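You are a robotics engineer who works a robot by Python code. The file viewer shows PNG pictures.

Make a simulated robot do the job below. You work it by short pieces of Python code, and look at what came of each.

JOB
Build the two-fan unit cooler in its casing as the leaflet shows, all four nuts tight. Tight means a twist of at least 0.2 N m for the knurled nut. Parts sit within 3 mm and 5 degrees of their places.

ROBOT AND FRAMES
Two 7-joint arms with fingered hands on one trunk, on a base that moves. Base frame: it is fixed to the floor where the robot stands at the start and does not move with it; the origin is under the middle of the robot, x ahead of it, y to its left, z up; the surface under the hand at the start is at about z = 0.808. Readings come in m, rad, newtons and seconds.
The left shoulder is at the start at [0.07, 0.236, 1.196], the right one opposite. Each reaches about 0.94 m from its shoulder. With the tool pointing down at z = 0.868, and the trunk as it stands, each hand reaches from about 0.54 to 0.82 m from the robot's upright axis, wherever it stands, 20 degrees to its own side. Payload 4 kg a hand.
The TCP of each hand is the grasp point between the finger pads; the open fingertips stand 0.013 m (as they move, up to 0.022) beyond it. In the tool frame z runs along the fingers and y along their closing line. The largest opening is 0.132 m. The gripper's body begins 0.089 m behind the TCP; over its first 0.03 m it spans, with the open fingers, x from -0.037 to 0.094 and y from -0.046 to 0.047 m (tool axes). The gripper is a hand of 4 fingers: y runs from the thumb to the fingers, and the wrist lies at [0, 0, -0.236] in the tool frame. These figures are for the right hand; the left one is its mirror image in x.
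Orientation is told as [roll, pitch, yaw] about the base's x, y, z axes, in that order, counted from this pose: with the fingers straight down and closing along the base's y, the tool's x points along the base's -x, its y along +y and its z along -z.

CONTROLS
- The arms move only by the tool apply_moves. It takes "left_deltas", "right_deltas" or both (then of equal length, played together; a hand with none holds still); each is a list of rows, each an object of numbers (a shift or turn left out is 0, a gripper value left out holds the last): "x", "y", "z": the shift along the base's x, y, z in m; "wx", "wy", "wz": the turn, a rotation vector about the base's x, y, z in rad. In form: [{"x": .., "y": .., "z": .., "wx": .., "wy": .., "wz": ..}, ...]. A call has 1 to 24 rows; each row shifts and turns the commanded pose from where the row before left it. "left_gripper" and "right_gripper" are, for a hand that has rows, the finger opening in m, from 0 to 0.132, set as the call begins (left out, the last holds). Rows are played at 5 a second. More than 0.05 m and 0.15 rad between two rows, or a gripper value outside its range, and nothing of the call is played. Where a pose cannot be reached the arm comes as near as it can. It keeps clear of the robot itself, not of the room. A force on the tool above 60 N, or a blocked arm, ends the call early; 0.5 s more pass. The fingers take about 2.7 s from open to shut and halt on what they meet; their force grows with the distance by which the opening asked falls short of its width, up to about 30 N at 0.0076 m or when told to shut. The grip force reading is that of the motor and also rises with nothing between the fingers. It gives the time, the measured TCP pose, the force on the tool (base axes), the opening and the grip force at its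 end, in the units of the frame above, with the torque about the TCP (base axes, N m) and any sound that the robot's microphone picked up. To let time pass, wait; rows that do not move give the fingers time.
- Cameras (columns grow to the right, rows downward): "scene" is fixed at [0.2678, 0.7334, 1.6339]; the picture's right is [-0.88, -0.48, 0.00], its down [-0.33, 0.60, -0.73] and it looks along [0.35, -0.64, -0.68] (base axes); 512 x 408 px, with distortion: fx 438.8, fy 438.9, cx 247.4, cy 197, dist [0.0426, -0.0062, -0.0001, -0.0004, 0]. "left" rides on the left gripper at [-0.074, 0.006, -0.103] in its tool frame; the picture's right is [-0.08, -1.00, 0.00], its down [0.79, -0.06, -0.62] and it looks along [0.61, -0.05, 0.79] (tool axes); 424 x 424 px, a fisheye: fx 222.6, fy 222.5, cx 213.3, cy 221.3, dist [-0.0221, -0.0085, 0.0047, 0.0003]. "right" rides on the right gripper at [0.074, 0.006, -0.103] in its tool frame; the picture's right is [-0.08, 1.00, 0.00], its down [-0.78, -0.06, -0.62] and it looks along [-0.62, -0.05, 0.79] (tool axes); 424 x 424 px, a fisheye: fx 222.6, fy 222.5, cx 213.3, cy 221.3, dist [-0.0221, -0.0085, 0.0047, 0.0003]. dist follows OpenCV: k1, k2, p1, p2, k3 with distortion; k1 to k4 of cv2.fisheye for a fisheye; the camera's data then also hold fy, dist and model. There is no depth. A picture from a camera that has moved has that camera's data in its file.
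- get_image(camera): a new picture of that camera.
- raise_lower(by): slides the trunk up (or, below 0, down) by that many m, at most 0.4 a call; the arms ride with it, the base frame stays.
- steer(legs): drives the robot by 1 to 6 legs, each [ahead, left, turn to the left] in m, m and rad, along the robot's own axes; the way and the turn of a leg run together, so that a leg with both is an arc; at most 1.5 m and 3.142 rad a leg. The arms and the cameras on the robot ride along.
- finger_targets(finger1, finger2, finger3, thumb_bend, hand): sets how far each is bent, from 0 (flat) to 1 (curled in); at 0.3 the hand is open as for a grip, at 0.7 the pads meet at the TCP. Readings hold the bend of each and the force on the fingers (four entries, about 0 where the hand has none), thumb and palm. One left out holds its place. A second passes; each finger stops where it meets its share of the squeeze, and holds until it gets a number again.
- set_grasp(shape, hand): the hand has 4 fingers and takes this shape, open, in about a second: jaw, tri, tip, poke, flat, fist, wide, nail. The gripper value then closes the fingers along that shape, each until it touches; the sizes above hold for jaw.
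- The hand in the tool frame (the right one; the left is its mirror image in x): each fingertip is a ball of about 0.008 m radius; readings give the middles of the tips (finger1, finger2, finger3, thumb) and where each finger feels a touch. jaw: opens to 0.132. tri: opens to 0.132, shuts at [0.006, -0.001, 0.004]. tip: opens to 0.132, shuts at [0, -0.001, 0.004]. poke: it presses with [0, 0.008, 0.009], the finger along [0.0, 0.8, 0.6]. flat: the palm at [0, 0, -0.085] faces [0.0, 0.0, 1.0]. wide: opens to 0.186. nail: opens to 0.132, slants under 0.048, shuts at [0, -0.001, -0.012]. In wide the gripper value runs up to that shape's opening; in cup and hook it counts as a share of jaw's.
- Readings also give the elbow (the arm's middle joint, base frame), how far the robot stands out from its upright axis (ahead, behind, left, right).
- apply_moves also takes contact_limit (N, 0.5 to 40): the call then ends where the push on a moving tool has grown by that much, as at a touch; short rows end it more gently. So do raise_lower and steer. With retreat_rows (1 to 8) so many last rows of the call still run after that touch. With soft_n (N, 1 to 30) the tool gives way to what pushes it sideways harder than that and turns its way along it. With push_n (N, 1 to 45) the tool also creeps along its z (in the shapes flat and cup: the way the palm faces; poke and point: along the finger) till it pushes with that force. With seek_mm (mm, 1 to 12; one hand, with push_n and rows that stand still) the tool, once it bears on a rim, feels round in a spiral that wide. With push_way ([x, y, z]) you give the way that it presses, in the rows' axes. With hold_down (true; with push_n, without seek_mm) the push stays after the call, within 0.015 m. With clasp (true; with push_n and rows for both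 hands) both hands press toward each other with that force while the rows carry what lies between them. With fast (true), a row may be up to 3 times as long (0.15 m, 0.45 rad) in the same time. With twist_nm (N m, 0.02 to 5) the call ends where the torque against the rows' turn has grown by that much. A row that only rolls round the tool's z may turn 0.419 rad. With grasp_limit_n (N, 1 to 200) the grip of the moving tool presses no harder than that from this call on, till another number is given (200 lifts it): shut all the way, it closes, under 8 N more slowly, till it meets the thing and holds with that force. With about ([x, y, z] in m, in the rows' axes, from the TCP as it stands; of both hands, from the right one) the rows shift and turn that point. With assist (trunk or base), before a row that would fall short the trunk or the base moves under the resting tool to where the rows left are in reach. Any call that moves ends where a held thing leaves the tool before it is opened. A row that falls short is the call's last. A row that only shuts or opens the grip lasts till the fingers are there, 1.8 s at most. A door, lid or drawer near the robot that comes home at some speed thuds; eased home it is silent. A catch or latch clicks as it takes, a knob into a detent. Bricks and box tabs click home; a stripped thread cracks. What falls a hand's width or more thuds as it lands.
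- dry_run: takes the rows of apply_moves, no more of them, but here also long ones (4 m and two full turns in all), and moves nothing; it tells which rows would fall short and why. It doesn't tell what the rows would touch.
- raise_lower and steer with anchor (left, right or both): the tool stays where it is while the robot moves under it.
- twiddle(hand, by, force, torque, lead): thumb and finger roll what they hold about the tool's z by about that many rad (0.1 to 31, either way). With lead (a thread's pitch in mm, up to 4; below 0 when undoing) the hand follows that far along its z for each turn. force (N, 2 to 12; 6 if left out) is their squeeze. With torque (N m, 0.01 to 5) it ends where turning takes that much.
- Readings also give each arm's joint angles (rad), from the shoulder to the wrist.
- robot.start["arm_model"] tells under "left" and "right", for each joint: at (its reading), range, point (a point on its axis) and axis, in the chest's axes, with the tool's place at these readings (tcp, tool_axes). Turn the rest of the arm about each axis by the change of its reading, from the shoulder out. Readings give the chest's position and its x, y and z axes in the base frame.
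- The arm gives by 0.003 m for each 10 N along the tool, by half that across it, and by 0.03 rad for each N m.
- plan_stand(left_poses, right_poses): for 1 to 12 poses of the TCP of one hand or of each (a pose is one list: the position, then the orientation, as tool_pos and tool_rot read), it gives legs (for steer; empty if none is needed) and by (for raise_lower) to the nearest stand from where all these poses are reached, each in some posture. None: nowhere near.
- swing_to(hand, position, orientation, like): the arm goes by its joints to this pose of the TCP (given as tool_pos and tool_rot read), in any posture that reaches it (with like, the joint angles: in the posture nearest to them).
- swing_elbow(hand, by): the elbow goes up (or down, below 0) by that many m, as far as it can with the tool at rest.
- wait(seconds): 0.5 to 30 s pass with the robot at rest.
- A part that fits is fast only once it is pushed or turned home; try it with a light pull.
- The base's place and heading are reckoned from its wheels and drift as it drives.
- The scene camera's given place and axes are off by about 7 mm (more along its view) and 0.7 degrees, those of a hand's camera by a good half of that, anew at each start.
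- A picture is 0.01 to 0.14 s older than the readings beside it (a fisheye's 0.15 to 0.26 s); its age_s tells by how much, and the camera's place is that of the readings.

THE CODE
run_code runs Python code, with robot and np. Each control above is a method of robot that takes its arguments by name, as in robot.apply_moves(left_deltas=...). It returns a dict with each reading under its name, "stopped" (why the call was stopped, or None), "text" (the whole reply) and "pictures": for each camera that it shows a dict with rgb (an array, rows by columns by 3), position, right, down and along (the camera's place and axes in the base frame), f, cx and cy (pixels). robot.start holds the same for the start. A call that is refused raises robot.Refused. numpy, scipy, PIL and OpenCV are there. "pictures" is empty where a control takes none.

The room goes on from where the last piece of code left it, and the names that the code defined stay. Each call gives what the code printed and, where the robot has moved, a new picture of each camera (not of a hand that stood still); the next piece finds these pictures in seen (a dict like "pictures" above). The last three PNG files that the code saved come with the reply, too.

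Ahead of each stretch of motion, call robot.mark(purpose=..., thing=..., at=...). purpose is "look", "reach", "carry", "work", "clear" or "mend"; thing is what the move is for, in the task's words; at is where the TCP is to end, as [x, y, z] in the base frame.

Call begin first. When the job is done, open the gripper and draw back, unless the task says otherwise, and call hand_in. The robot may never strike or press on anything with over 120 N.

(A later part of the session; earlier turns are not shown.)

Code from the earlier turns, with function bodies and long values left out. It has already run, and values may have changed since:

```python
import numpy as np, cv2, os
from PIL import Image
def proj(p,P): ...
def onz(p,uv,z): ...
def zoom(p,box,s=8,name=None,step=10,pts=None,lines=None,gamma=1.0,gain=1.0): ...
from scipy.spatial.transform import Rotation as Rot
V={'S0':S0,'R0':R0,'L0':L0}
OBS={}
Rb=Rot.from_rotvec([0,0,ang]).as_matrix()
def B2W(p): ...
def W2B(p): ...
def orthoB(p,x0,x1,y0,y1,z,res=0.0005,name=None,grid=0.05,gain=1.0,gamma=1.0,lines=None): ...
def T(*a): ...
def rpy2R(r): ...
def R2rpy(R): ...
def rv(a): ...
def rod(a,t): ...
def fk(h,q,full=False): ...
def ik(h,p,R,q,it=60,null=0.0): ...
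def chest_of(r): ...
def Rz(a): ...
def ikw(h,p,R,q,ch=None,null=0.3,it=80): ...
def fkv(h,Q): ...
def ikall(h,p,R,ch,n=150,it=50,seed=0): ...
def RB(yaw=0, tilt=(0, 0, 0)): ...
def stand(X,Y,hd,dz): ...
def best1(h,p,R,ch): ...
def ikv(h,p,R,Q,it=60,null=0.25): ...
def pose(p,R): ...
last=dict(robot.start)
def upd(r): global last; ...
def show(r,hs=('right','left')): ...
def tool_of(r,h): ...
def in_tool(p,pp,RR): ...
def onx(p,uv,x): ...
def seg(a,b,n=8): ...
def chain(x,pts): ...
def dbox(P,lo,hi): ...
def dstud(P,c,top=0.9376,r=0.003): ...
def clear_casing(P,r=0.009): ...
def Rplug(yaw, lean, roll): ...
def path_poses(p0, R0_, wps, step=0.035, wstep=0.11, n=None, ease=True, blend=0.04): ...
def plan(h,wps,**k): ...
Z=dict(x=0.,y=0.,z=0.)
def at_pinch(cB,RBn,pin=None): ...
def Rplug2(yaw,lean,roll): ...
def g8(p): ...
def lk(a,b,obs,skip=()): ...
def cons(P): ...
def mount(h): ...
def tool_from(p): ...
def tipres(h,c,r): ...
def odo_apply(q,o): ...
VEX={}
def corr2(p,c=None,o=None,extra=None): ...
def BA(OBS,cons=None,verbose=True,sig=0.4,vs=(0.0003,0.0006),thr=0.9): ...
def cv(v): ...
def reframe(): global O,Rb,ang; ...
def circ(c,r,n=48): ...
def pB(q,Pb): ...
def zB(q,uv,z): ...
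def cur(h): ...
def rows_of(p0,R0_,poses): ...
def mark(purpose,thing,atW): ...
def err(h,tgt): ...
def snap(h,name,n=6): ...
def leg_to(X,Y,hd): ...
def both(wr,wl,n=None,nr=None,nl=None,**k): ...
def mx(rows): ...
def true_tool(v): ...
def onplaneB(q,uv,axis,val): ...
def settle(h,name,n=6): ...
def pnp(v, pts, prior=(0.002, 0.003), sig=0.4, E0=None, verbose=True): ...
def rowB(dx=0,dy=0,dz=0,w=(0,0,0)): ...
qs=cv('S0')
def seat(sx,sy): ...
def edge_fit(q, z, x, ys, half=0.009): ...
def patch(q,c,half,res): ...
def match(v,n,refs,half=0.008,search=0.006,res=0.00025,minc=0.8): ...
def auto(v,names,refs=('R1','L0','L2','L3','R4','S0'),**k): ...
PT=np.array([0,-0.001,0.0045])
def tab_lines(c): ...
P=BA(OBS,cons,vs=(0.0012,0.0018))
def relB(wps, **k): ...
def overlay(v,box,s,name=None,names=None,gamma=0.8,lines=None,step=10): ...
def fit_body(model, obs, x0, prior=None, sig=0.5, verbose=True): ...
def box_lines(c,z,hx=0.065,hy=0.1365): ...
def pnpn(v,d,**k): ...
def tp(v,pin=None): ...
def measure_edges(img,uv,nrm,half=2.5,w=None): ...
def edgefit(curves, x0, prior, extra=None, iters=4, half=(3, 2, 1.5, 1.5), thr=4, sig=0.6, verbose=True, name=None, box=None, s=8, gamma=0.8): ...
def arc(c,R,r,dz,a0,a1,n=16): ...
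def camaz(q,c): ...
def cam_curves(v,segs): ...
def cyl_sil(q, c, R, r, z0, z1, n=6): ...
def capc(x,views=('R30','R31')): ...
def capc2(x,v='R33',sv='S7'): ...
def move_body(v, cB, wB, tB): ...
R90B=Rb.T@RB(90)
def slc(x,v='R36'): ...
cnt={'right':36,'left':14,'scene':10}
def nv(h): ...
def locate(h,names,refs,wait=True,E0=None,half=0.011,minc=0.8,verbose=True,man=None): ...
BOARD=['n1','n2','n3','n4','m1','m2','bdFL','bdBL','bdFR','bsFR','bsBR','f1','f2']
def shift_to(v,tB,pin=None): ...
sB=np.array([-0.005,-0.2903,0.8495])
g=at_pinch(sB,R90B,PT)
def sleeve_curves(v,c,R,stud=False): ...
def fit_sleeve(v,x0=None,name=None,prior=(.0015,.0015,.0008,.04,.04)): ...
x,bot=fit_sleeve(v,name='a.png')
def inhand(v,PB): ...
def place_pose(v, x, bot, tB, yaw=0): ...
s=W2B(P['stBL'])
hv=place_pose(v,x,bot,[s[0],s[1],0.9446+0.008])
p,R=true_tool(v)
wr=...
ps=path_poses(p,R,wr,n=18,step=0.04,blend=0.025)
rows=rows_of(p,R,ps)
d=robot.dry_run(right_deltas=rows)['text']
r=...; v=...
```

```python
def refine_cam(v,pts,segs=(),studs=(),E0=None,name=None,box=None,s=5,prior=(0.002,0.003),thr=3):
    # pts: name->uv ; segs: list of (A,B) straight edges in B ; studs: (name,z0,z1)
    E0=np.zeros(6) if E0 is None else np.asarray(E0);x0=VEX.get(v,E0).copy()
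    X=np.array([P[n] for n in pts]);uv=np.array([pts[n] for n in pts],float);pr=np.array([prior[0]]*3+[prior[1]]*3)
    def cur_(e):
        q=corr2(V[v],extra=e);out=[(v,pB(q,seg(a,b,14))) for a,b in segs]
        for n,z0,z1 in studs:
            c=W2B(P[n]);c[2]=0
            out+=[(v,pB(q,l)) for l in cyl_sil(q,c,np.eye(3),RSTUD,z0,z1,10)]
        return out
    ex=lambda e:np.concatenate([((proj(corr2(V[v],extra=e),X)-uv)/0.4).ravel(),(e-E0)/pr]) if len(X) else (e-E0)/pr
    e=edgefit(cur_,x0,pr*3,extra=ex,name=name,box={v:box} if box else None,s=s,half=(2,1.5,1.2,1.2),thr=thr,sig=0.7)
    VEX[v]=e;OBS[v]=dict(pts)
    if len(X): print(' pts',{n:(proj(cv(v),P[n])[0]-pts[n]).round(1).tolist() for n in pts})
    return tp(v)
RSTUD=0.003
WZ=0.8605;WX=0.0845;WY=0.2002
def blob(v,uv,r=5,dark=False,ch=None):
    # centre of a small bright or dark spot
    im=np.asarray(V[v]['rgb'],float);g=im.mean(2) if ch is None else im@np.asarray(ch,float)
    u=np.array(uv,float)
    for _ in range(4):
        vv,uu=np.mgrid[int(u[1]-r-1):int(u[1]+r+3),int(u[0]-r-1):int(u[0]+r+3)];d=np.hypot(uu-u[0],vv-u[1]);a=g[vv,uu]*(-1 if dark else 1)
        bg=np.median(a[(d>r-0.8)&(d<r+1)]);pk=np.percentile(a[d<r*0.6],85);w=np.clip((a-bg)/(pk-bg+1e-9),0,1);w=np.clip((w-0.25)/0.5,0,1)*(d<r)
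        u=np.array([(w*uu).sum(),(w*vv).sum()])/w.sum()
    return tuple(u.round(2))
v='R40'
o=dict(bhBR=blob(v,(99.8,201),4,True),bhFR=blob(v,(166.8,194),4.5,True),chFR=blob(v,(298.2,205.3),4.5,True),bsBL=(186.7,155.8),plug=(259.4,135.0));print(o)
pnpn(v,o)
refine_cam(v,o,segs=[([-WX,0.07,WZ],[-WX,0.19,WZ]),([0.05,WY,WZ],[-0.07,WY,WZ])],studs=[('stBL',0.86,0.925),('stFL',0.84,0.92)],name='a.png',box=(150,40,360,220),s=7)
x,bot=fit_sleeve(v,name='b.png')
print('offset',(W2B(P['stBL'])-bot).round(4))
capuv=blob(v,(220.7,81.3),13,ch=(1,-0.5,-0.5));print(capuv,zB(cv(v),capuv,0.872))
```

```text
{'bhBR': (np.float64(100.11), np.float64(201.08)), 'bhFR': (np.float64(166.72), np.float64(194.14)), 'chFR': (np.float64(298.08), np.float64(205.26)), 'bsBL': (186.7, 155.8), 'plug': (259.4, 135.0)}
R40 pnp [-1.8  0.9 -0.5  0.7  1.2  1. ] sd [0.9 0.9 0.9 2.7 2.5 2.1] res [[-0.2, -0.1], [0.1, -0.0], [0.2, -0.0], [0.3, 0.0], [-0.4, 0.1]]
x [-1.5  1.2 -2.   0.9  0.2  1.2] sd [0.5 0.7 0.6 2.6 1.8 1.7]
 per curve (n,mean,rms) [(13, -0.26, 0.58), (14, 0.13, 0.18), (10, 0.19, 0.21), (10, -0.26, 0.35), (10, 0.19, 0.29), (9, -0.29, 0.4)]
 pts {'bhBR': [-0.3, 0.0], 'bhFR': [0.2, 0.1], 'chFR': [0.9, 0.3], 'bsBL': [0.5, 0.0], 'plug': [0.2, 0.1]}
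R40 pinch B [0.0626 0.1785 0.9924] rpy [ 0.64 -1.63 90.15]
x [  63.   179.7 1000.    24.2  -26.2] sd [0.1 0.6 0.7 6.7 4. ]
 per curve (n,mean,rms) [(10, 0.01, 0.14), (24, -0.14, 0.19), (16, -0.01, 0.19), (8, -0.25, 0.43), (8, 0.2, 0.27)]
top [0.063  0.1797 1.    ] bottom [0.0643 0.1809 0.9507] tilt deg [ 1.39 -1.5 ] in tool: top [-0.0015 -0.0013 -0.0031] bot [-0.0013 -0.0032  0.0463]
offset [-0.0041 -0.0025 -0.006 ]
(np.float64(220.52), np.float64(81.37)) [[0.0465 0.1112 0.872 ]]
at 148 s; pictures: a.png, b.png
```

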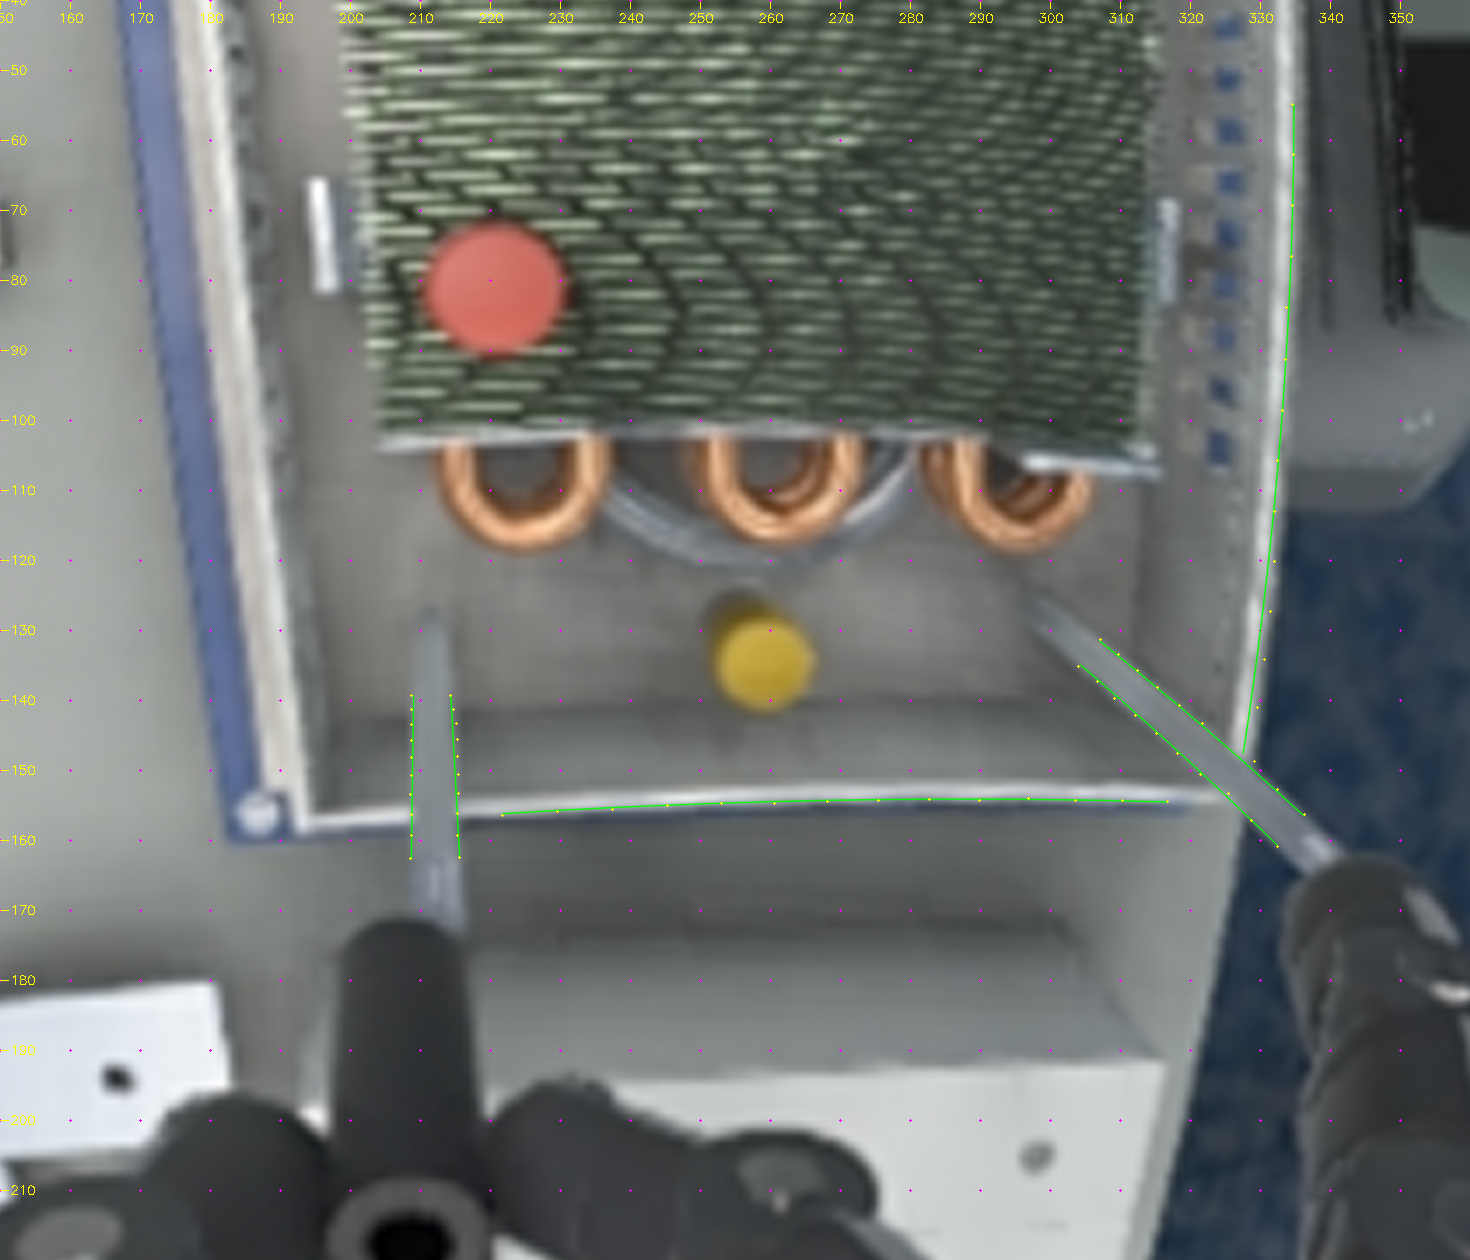

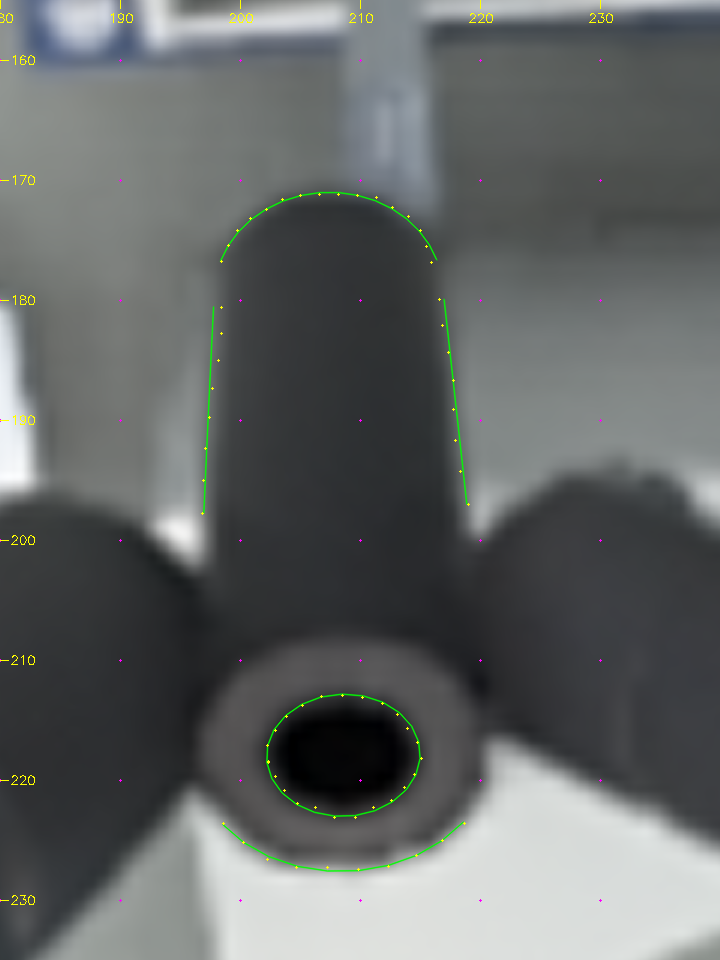

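```python
VEX['L15']=VEX['L13'].copy()
o=auto('L15',['chFR','bhFR','bhBR','bsBL','ccBR'],refs=('L13',),half=0.012);o['stBL']=(158.5,306.6);pnpn('L15',o,E0=VEX['L13'])
def sl_lines(q,x):
    R=rv([x[3],x[4],0]);c=x[:3];return [pB(q,l) for l in cyl_sil(q,c,R,0.0074,-0.0494,0)]+[pB(q,arc(c,R,0.0074,z,0,360,30)) for z in(0,-0.0494)]
def st_lines(q,n):
    c=W2B(P[n]);return [(pB(q,l),1) for l in cyl_sil(q,c,np.eye(3),0.003,-0.08,0)]+[(pB(q,arc(c,np.eye(3),0.003,0,0,360,20)),1)]
q=cv('L15')
Image.fromarray(np.hstack([zoom(V['L15'],(140,285,180,340),16,step=5,gamma=0.7,lines=sl_lines(q,x)+st_lines(q,'stBL')),zoom(V['S11'],(250,145,290,200),16,step=5,gamma=0.8,lines=sl_lines(qs,x)+st_lines(qs,'stBL'))])).save('b.png')
```

```text
L15 pnp [ 0.7 -0.5  0.9  1.9  0.3  0.9] sd [1.3 1.6 1.3 2.8 2.9 2.8] res [[-0.0, -0.0]]
at 148 s; pictures: b.png
```

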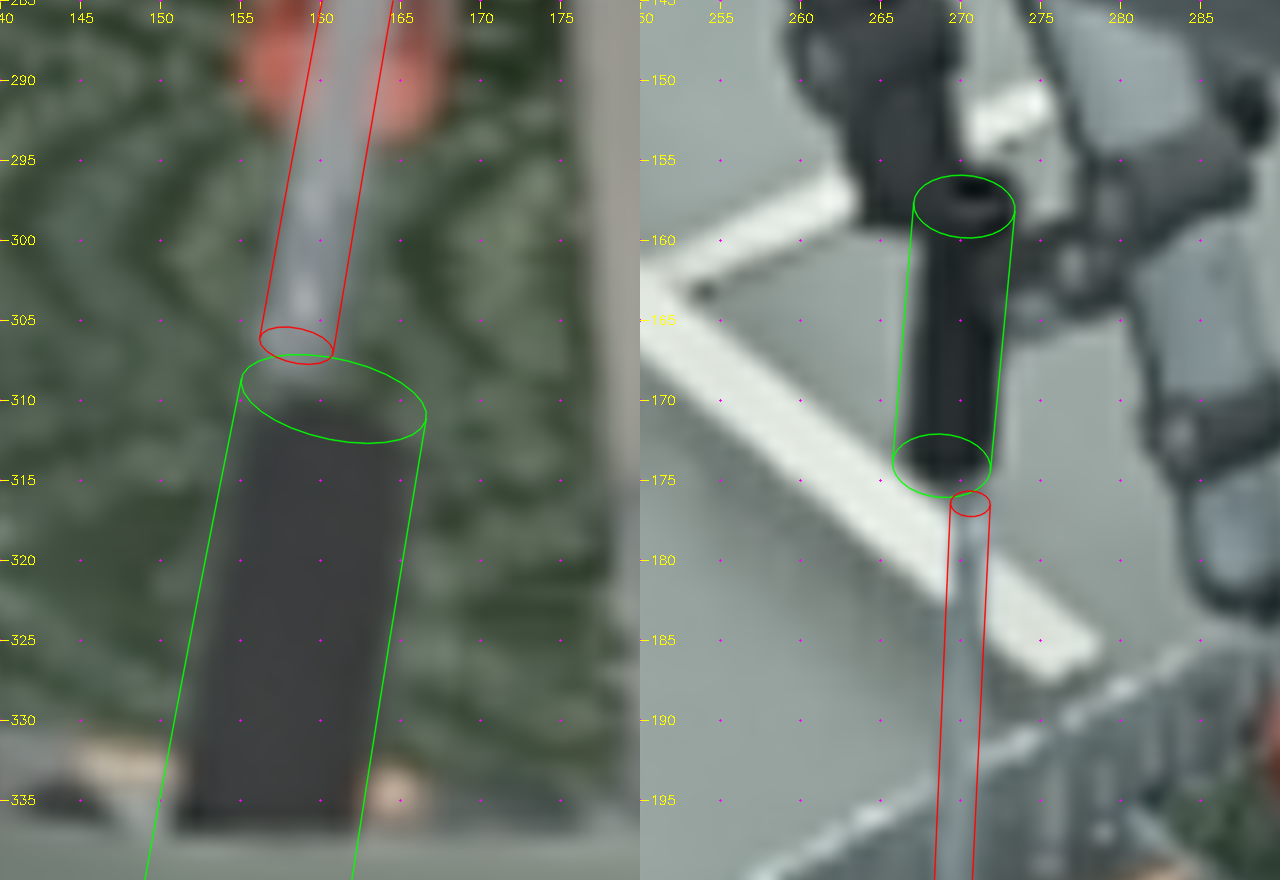

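```python
v='R40'
o=auto('L15',['chFR','bhFR','bhBR','bsBL','ccBR'],refs=('L0','L2','L3','R33','S0'));o['stBL']=(158.5,307.0);pnpn('L15',o,E0=VEX['L13'])
VEX['S11']=np.zeros(6)
pts=OBS[v];X=np.array([P[n] for n in pts]);uv=np.array([pts[n] for n in pts],float);pr=np.array([.002]*3+[.003]*3)
def joint(y):
    VEX[v]=y[5:11];c=y[:3];R=rv([y[3],y[4],0]);q=cv(v)
    out=sleeve_curves(v,c,R)
    for n,z0,z1 in[('stBL',0.86,0.925),('stFL',0.84,0.92)]:
        s_=W2B(P[n]);s_[2]=0;out+=[(v,pB(q,l)) for l in cyl_sil(q,s_,np.eye(3),0.0032,z0,z1,8)]
    ql=cv('L15');az=camaz(ql,c)
    out+=[('L15',pB(ql,arc(c,R,0.0072,-0.0494,az-50,az+50,6)))]+[('L15',pB(ql,l)) for l in cyl_sil(ql,c,R,0.0072,-0.044,-0.02,6)]
    az=camaz(qs,c)
    out+=[('S11',pB(qs,arc(c,R,0.0072,-0.0494,az-50,az+50,4)))]+[('S11',pB(qs,l)) for l in cyl_sil(qs,c,R,0.0072,-0.046,-0.028,4)]
    return out
ex=lambda y:np.concatenate([((proj(corr2(V[v],extra=y[5:11]),X)-uv)/0.4).ravel(),y[5:11]/pr])
y=edgefit(joint,np.r_[0.063,0.1787,1.002,0.02,-0.026,np.array([-1.8,0.9,-0.5,0.7,1.2,1.0])/1000],np.r_[.003,.003,.003,.04,.04,pr*3],extra=ex,name='a.png',box={v:(180,130,240,235),'L15':(140,285,180,340),'S11':(250,145,290,200)},s=10,thr=2.5,half=(2,2,1.5,1.5))
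VEX[v]=y[5:11];x=y[:5];bot=x[:3]+rv([x[3],x[4],0])@[0,0,-0.0494];tp(v)
print(bot,np.degrees(x[3:]),inhand(v,x[:3]),inhand(v,bot))
```

```text
L15 pnp [ 1.4  0.   0.5  2.9  0.6 -0.8] sd [0.8 0.8 0.8 2.6 2.3 2.2] res [[-0.2, -0.2], [-0.2, -0.1], [-0.4, 0.3], [0.1, -0.4], [0.4, 0.0], [0.1, 0.3]]
x [  63.1  179.  1002.    27.3  -25.    -1.2    1.    -0.6    1.     2.2    0.2] sd [0.3 0.5 0.4 6.5 4.5 0.5 0.6 0.7 2.3 1.9 1.7]
 per curve (n,mean,rms) [(10, -0.07, 0.17), (24, -0.18, 0.23), (16, -0.05, 0.18), (8, -0.3, 0.48), (8, 0.27, 0.34), (7, 0.22, 0.53), (8, -0.23, 0.55), (7, -0.15, 0.39), (8, -0.16, 0.22), (6, -0.23, 0.62), (5, -0.27, 0.32), (6, -0.04, 0.52), (4, 0.29, 0.39), (4, 0.1, 0.14), (4, 0.28, 0.3)]
R40 pinch B [0.0627 0.1783 0.9938] rpy [ 0.74 -1.59 90.09]
[0.0643 0.1804 0.9527] [ 1.5633 -1.4341] [-0.0009 -0.0013 -0.0038] [-0.0009 -0.0031  0.0456]
at 148 s; pictures: a.png
```

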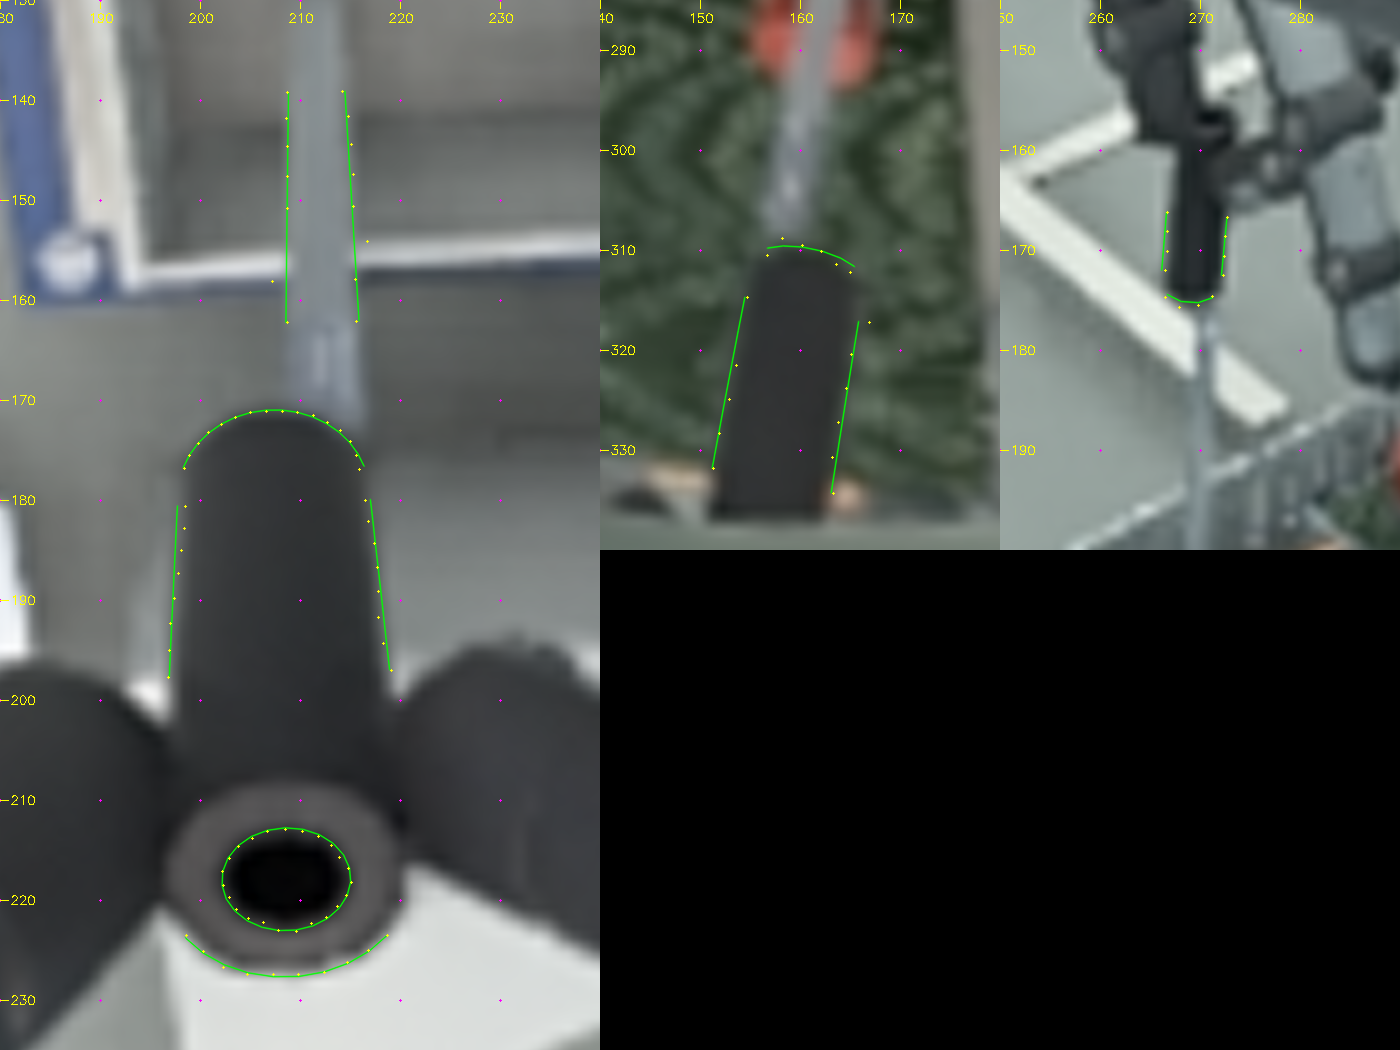

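```python
s=W2B(P['stBL']);g=place_pose(v,x,bot,[s[0]+0.0001,s[1]+0.0001,0.948])
p,R=true_tool(v);botT=inhand(v,bot);topT=inhand(v,x[:3])
rows=rows_of(p,R,path_poses(p,R,[g],n=2))+[rowB(0,0,-0.001)]+[rowB(0,0,-0.002)]*3+[rowB(0,0,-0.004)]*3
r=upd(robot.apply_moves(right_deltas=rows,contact_limit=2.5));show(r,('right',))
P['cap']=B2W(np.array([0.0455,0.1108,0.872]));OBS['R40']['cap']=capuv;P['cap']=onz(cv('R40'),[capuv],0.872)[0];print(W2B(P['cap']))
LEFT=['bhBR','bsBL','chFR','bhFR','plug','cap']
v=locate('right',LEFT,('R40',),E0=VEX['R40'])
x,bot=fit_sleeve(v,name='b.png')
```

```text
t 150.6 stopped: None
  right B [0.0579 0.1757 0.9768] rpyB [ 1.82 -0.1  90.05] F [0.4, -0.1, -0.5] T [-0.01, 0.02, -0.01] open 0.0109 gf 4.0
     q [1.848, -0.199, -1.963, 1.246, -1.225, 0.426, -0.005] bend [0.21, 0.67, 0.21, 0.66] ff [0.0, 3.1, 0.0, 0.1, 3.3, 0.0]
  | right_touch: [-, [-0.0009, 0.0057, 0.0052], -, [-0.0004, -0.0096, 0.0039]] | right joints allow a turn about the tool's z of: [3.142, -2.443]
[0.0463 0.111  0.872 ]
R41 pnp [ 0.5  0.6 -1.5  0.7  2.2  0.9] sd [0.6 0.7 0.8 2.7 2.3 1.8] res [[-0.3, -0.1], [0.7, -0.4], [0.5, -0.1], [-0.4, 0.3], [-0.3, 0.2]]
  used ['bhBR', 'bsBL', 'chFR', 'plug', 'cap']
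R41 pinch B [0.0587 0.1765 0.9712] rpy [ 1.91 -0.12 90.1 ]
x [ 59.2 178.2 978.3  14.4  -8.6] sd [0.1 0.7 0.9 7.6 4.4]
 per curve (n,mean,rms) [(10, 0.04, 0.16), (24, -0.07, 0.19), (16, -0.02, 0.25), (8, -0.61, 0.71), (8, 0.58, 0.67)]
top [0.0592 0.1782 0.9783] bottom [0.0597 0.1789 0.9289] tilt deg [ 0.83 -0.49] in tool: top [-0.0017 -0.0013 -0.0026] bot [-0.0023 -0.0034  0.0467]
at 151 s; pictures: scene, right, b.png
```

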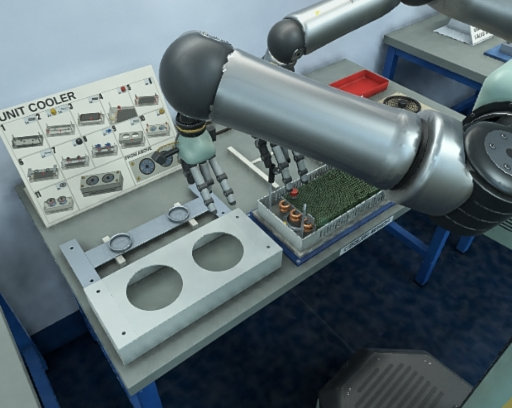

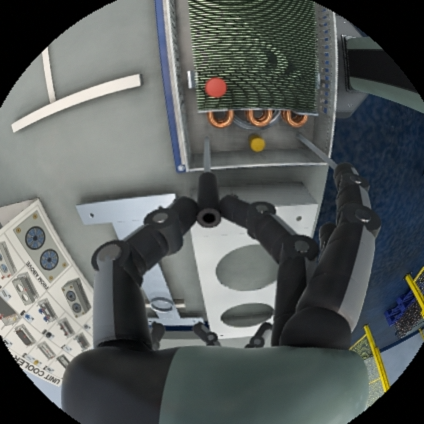

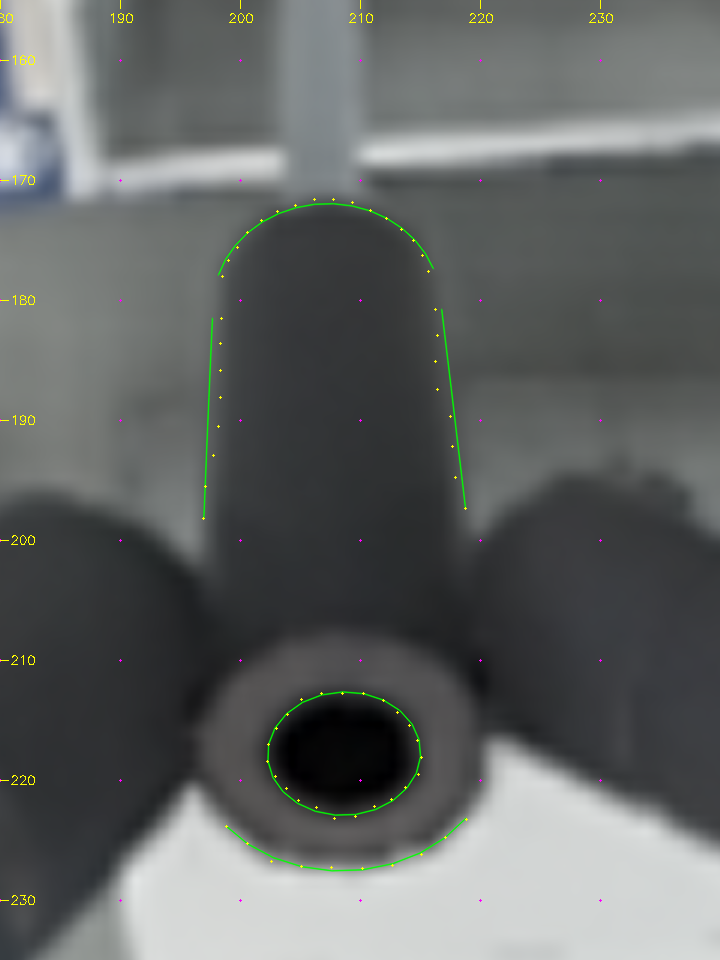

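```python
rows=[rowB(0.0005,0.0003,-0.01),rowB(0.0005,0.0002,-0.016)]+[rowB(0,0,-0.018)]*3+[rowB(0,0,-0.011),rowB(0,0,-0.006)]
r=upd(robot.apply_moves(right_deltas=rows));show(r,('right',))
v=locate('right',LEFT,('R41','R40','R33'),E0=VEX['R41'])
overlay(v,(100,100,330,330),6,'a.png',names=LEFT+['stBL','wBL'])
print(last['right_fingertips'])
```

```text
t 152.9 stopped: None
  right B [0.06   0.1739 0.8793] rpyB [ 1.9   0.2  89.99] F [-2.1, -5.2, 2.1] T [-0.03, 0.03, -0.01] open 0.0119 gf 10.3
     q [1.669, -0.244, -2.068, 1.147, -1.127, 0.323, -0.033] bend [0.26, 0.68, 0.26, 0.66] ff [0.0, 8.9, 0.0, 0.1, 8.0, 0.0]
  | right_touch: [-, [-0.002, 0.0054, 0.0037], -, [-0.0024, -0.0067, 0.0024]] | right joints allow a turn about the tool's z of: [3.142, -1.92]
few points {'bhBR': (np.float64(67.87374668949155), np.float64(259.8654033367501)), 'plug': (np.float64(282.95363876215606), np.float64(184.20889969278906))}
[[0.0228, 0.0779, 0.0046], [-0.0003, 0.0114, 0.0047], [-0.0229, 0.0775, 0.0042], [-0.0007, -0.0137, 0.002]]
at 153 s; pictures: scene, right, a.png
```

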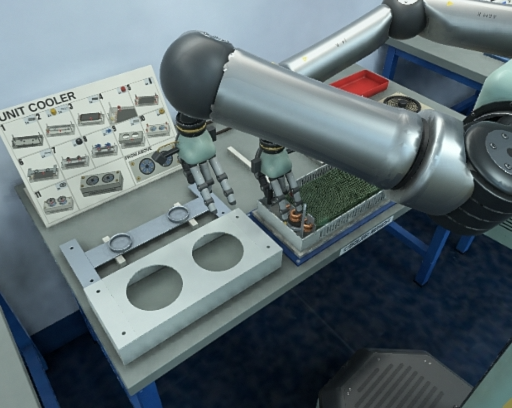

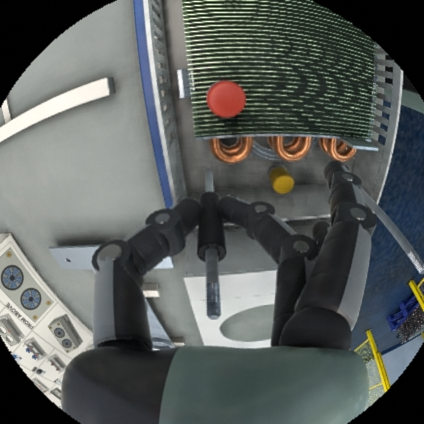

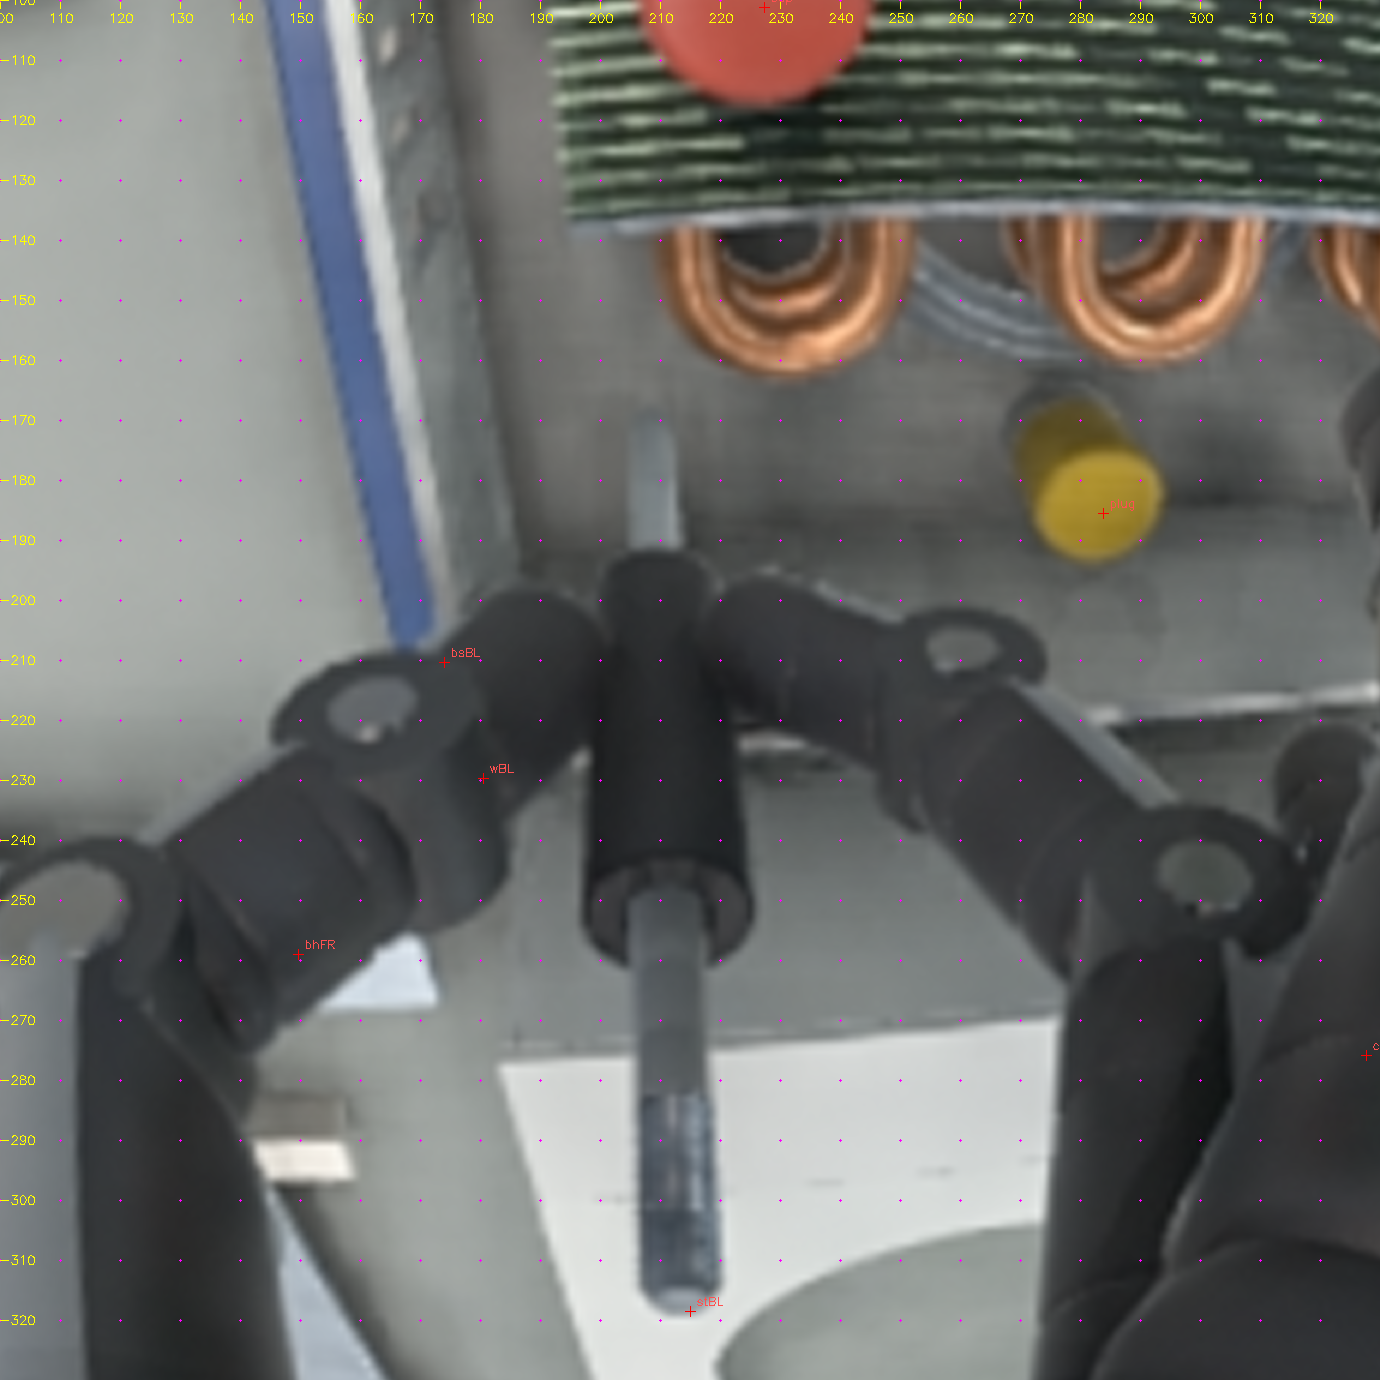

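```python
p,R=cur('right');mark('clear','sleeve 1',p+[0,0,0.09])
r=upd(robot.apply_moves(right_deltas=[rowB(0,0.001,0),Z,Z],right_gripper=0.028));show(r,('right',))
v=locate('right',LEFT,('R41','R40','R33'),E0=VEX['R41'])
zoom(V[v],(140,130,300,330),6,'a.png',gamma=0.7)
```

```text
t 156.1 stopped: None
  right B [0.0597 0.178  0.8778] rpyB [ 1.88  0.16 90.07] F [-0.6, 0.1, 0.3] T [0.05, 0.0, -0.04] open 0.0277 gf 0.0
     q [1.667, -0.251, -2.068, 1.136, -1.127, 0.326, -0.035] bend [0.04, 0.62, 0.02, 0.62] ff [0.0, 0.1, 0.0, 0.1, 0.0, 0.1]
  | left_mean force: [0.1, -0.17, -0.04] | right_mean force: [-0.07, -0.35, -0.29] | right joints allow a turn about the tool's z of: [3.142, -1.92]
few points {'bhBR': (np.float64(66.77993018782229), np.float64(258.8294850657881)), 'plug': (np.float64(284.03692981227096), np.float64(181.87067490974027))}
at 157 s; pictures: scene, right, a.png
```

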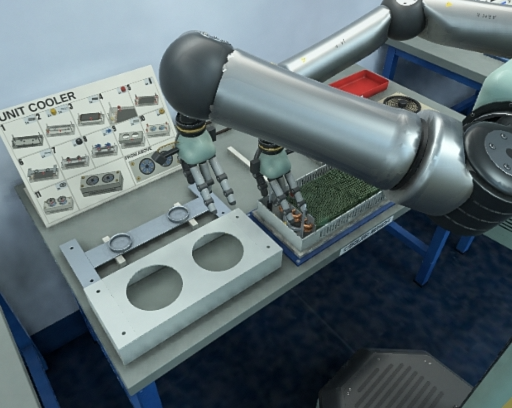

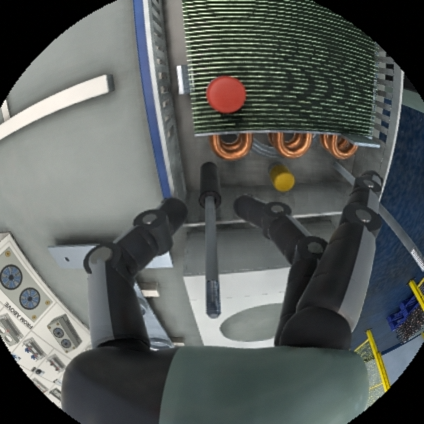

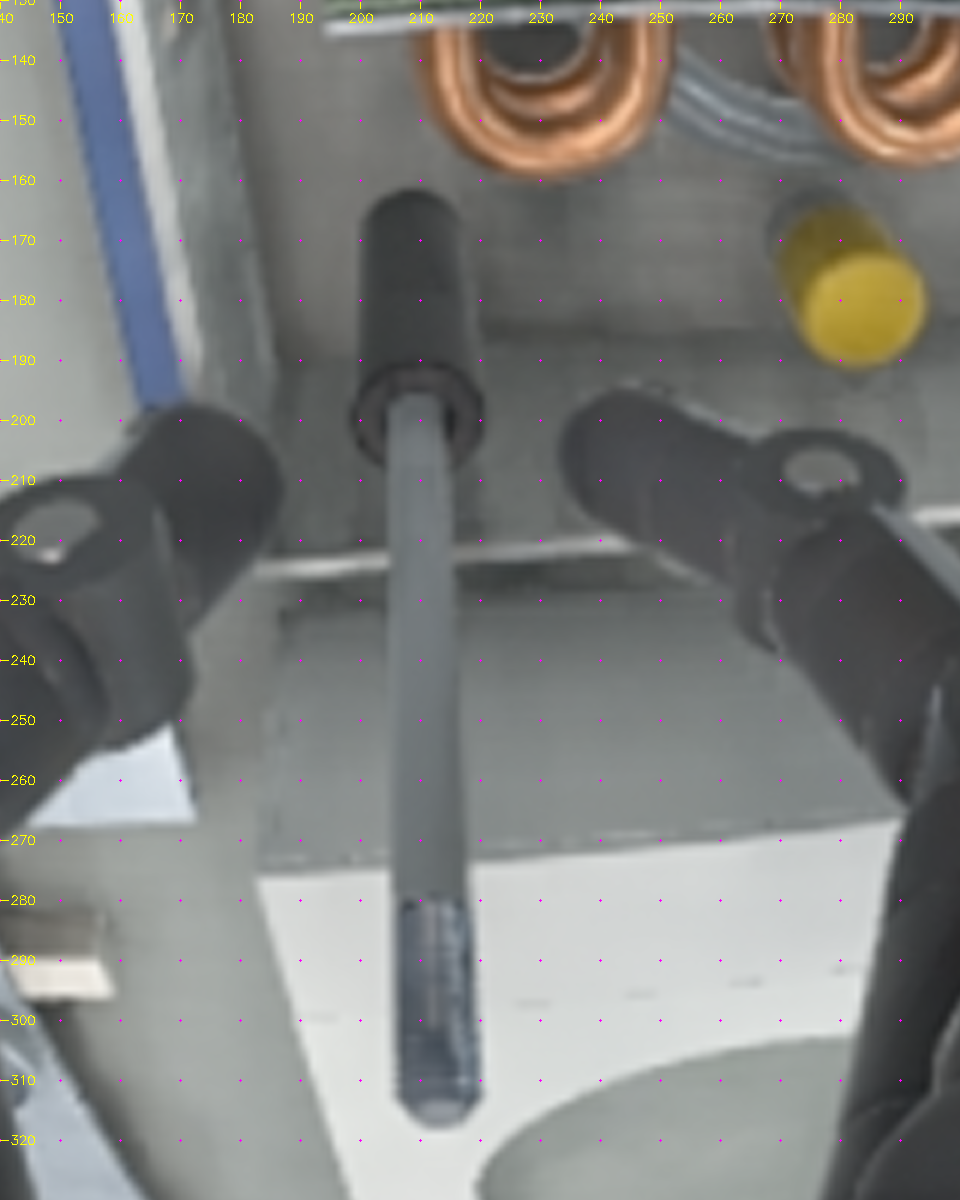

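```python
PT=np.array([0.0009,-0.0013,0.0045])
def go(h,wps,purpose,thing,start=None,n=None,step=0.04,blend=0.03,wstep=0.13,verbose=False,**k):
    p,R=cur(h) if start is None else start
    ps=path_poses(p,R,wps,n=n,step=step,blend=blend,wstep=wstep);rows=rows_of(p,R,ps)
    print(mx(rows))
    if verbose: print(np.array([W2B(a) for a,b in ps]).round(3))
    d=robot.dry_run(**{h+'_deltas':rows})['text']
    if not d.startswith('every row'): print(d);raise RuntimeError('not in reach')
    if purpose: mark(purpose,thing,wps[-1][0])
    r=upd(robot.apply_moves(**{h+'_deltas':rows},**k));show(r,(h,));return r
s=W2B(P['s2']);hv=at_pinch([s[0]+0.002,s[1],0.877],R90B,PT)
p,R=cur('right')
wr=[(p+Rb@np.array([0,-0.008,0.04]),R),(B2W(np.array([0.055,0.06,0.95])),RB(90)),(B2W(np.array([0.035,-0.12,0.975])),RB(90)),(B2W(np.array([0.015,-0.26,0.97])),RB(90)),(hv[0]+[0,0,0.03],hv[1]),hv]
go('right',wr,'reach','sleeve 2',verbose=True)
v=locate('right',BOARD+['s2','s3','s4'],('R36','R37','R30'),E0=VEX['R36'])
overlay(v,(0,0,424,424),3,'a.png',names=BOARD+['s2','s3','s4'],step=20)
```

```text
(17, np.float64(0.039), np.float64(0.011))
[[ 0.06   0.173  0.9  ]
 [ 0.059  0.148  0.923]
 [ 0.057  0.112  0.935]
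 [ 0.055  0.074  0.945]
 [ 0.052  0.036  0.953]
 [ 0.048 -0.002  0.959]
 [ 0.044 -0.041  0.964]
 [ 0.04  -0.079  0.969]
 [ 0.035 -0.117  0.973]
 [ 0.03  -0.156  0.974]
 [ 0.024 -0.195  0.972]
 [ 0.019 -0.233  0.971]
 [ 0.013 -0.269  0.962]
 [ 0.006 -0.302  0.943]
 [-0.001 -0.333  0.921]
 [-0.004 -0.349  0.899]
 [-0.004 -0.35   0.881]]
t 161.1 stopped: None
  right B [-0.0047 -0.3497  0.883 ] rpyB [ 0.27 -0.24 90.14] F [-0.3, -0.9, -0.2] T [-0.02, -0.02, -0.01] open 0.0277 gf 0.0
     q [1.868, 1.297, -2.208, 2.061, -1.22, -0.089, -0.745] bend [0.02, 0.62, 0.01, 0.62] ff [0.0, 0.1, 0.1, 0.1, 0.1, 0.1]
  | right joints allow a turn about the tool's z of: [3.665, -2.269]
R44 pnp [-2.3 -0.7  0.8 -0.1  1.8 -1.4] sd [0.4 0.6 0.7 2.9 2.5 2. ] res [[0.3, 0.1], [-0.0, -0.0], [-0.2, -0.4], [-0.1, 0.3]]
  used ['n4', 'm2', 'f1', 's2']
R44 pinch B [-0.0054 -0.3523  0.8792] rpy [ 0.37 -0.2  90.07]
at 162 s; pictures: scene, right, a.png
```

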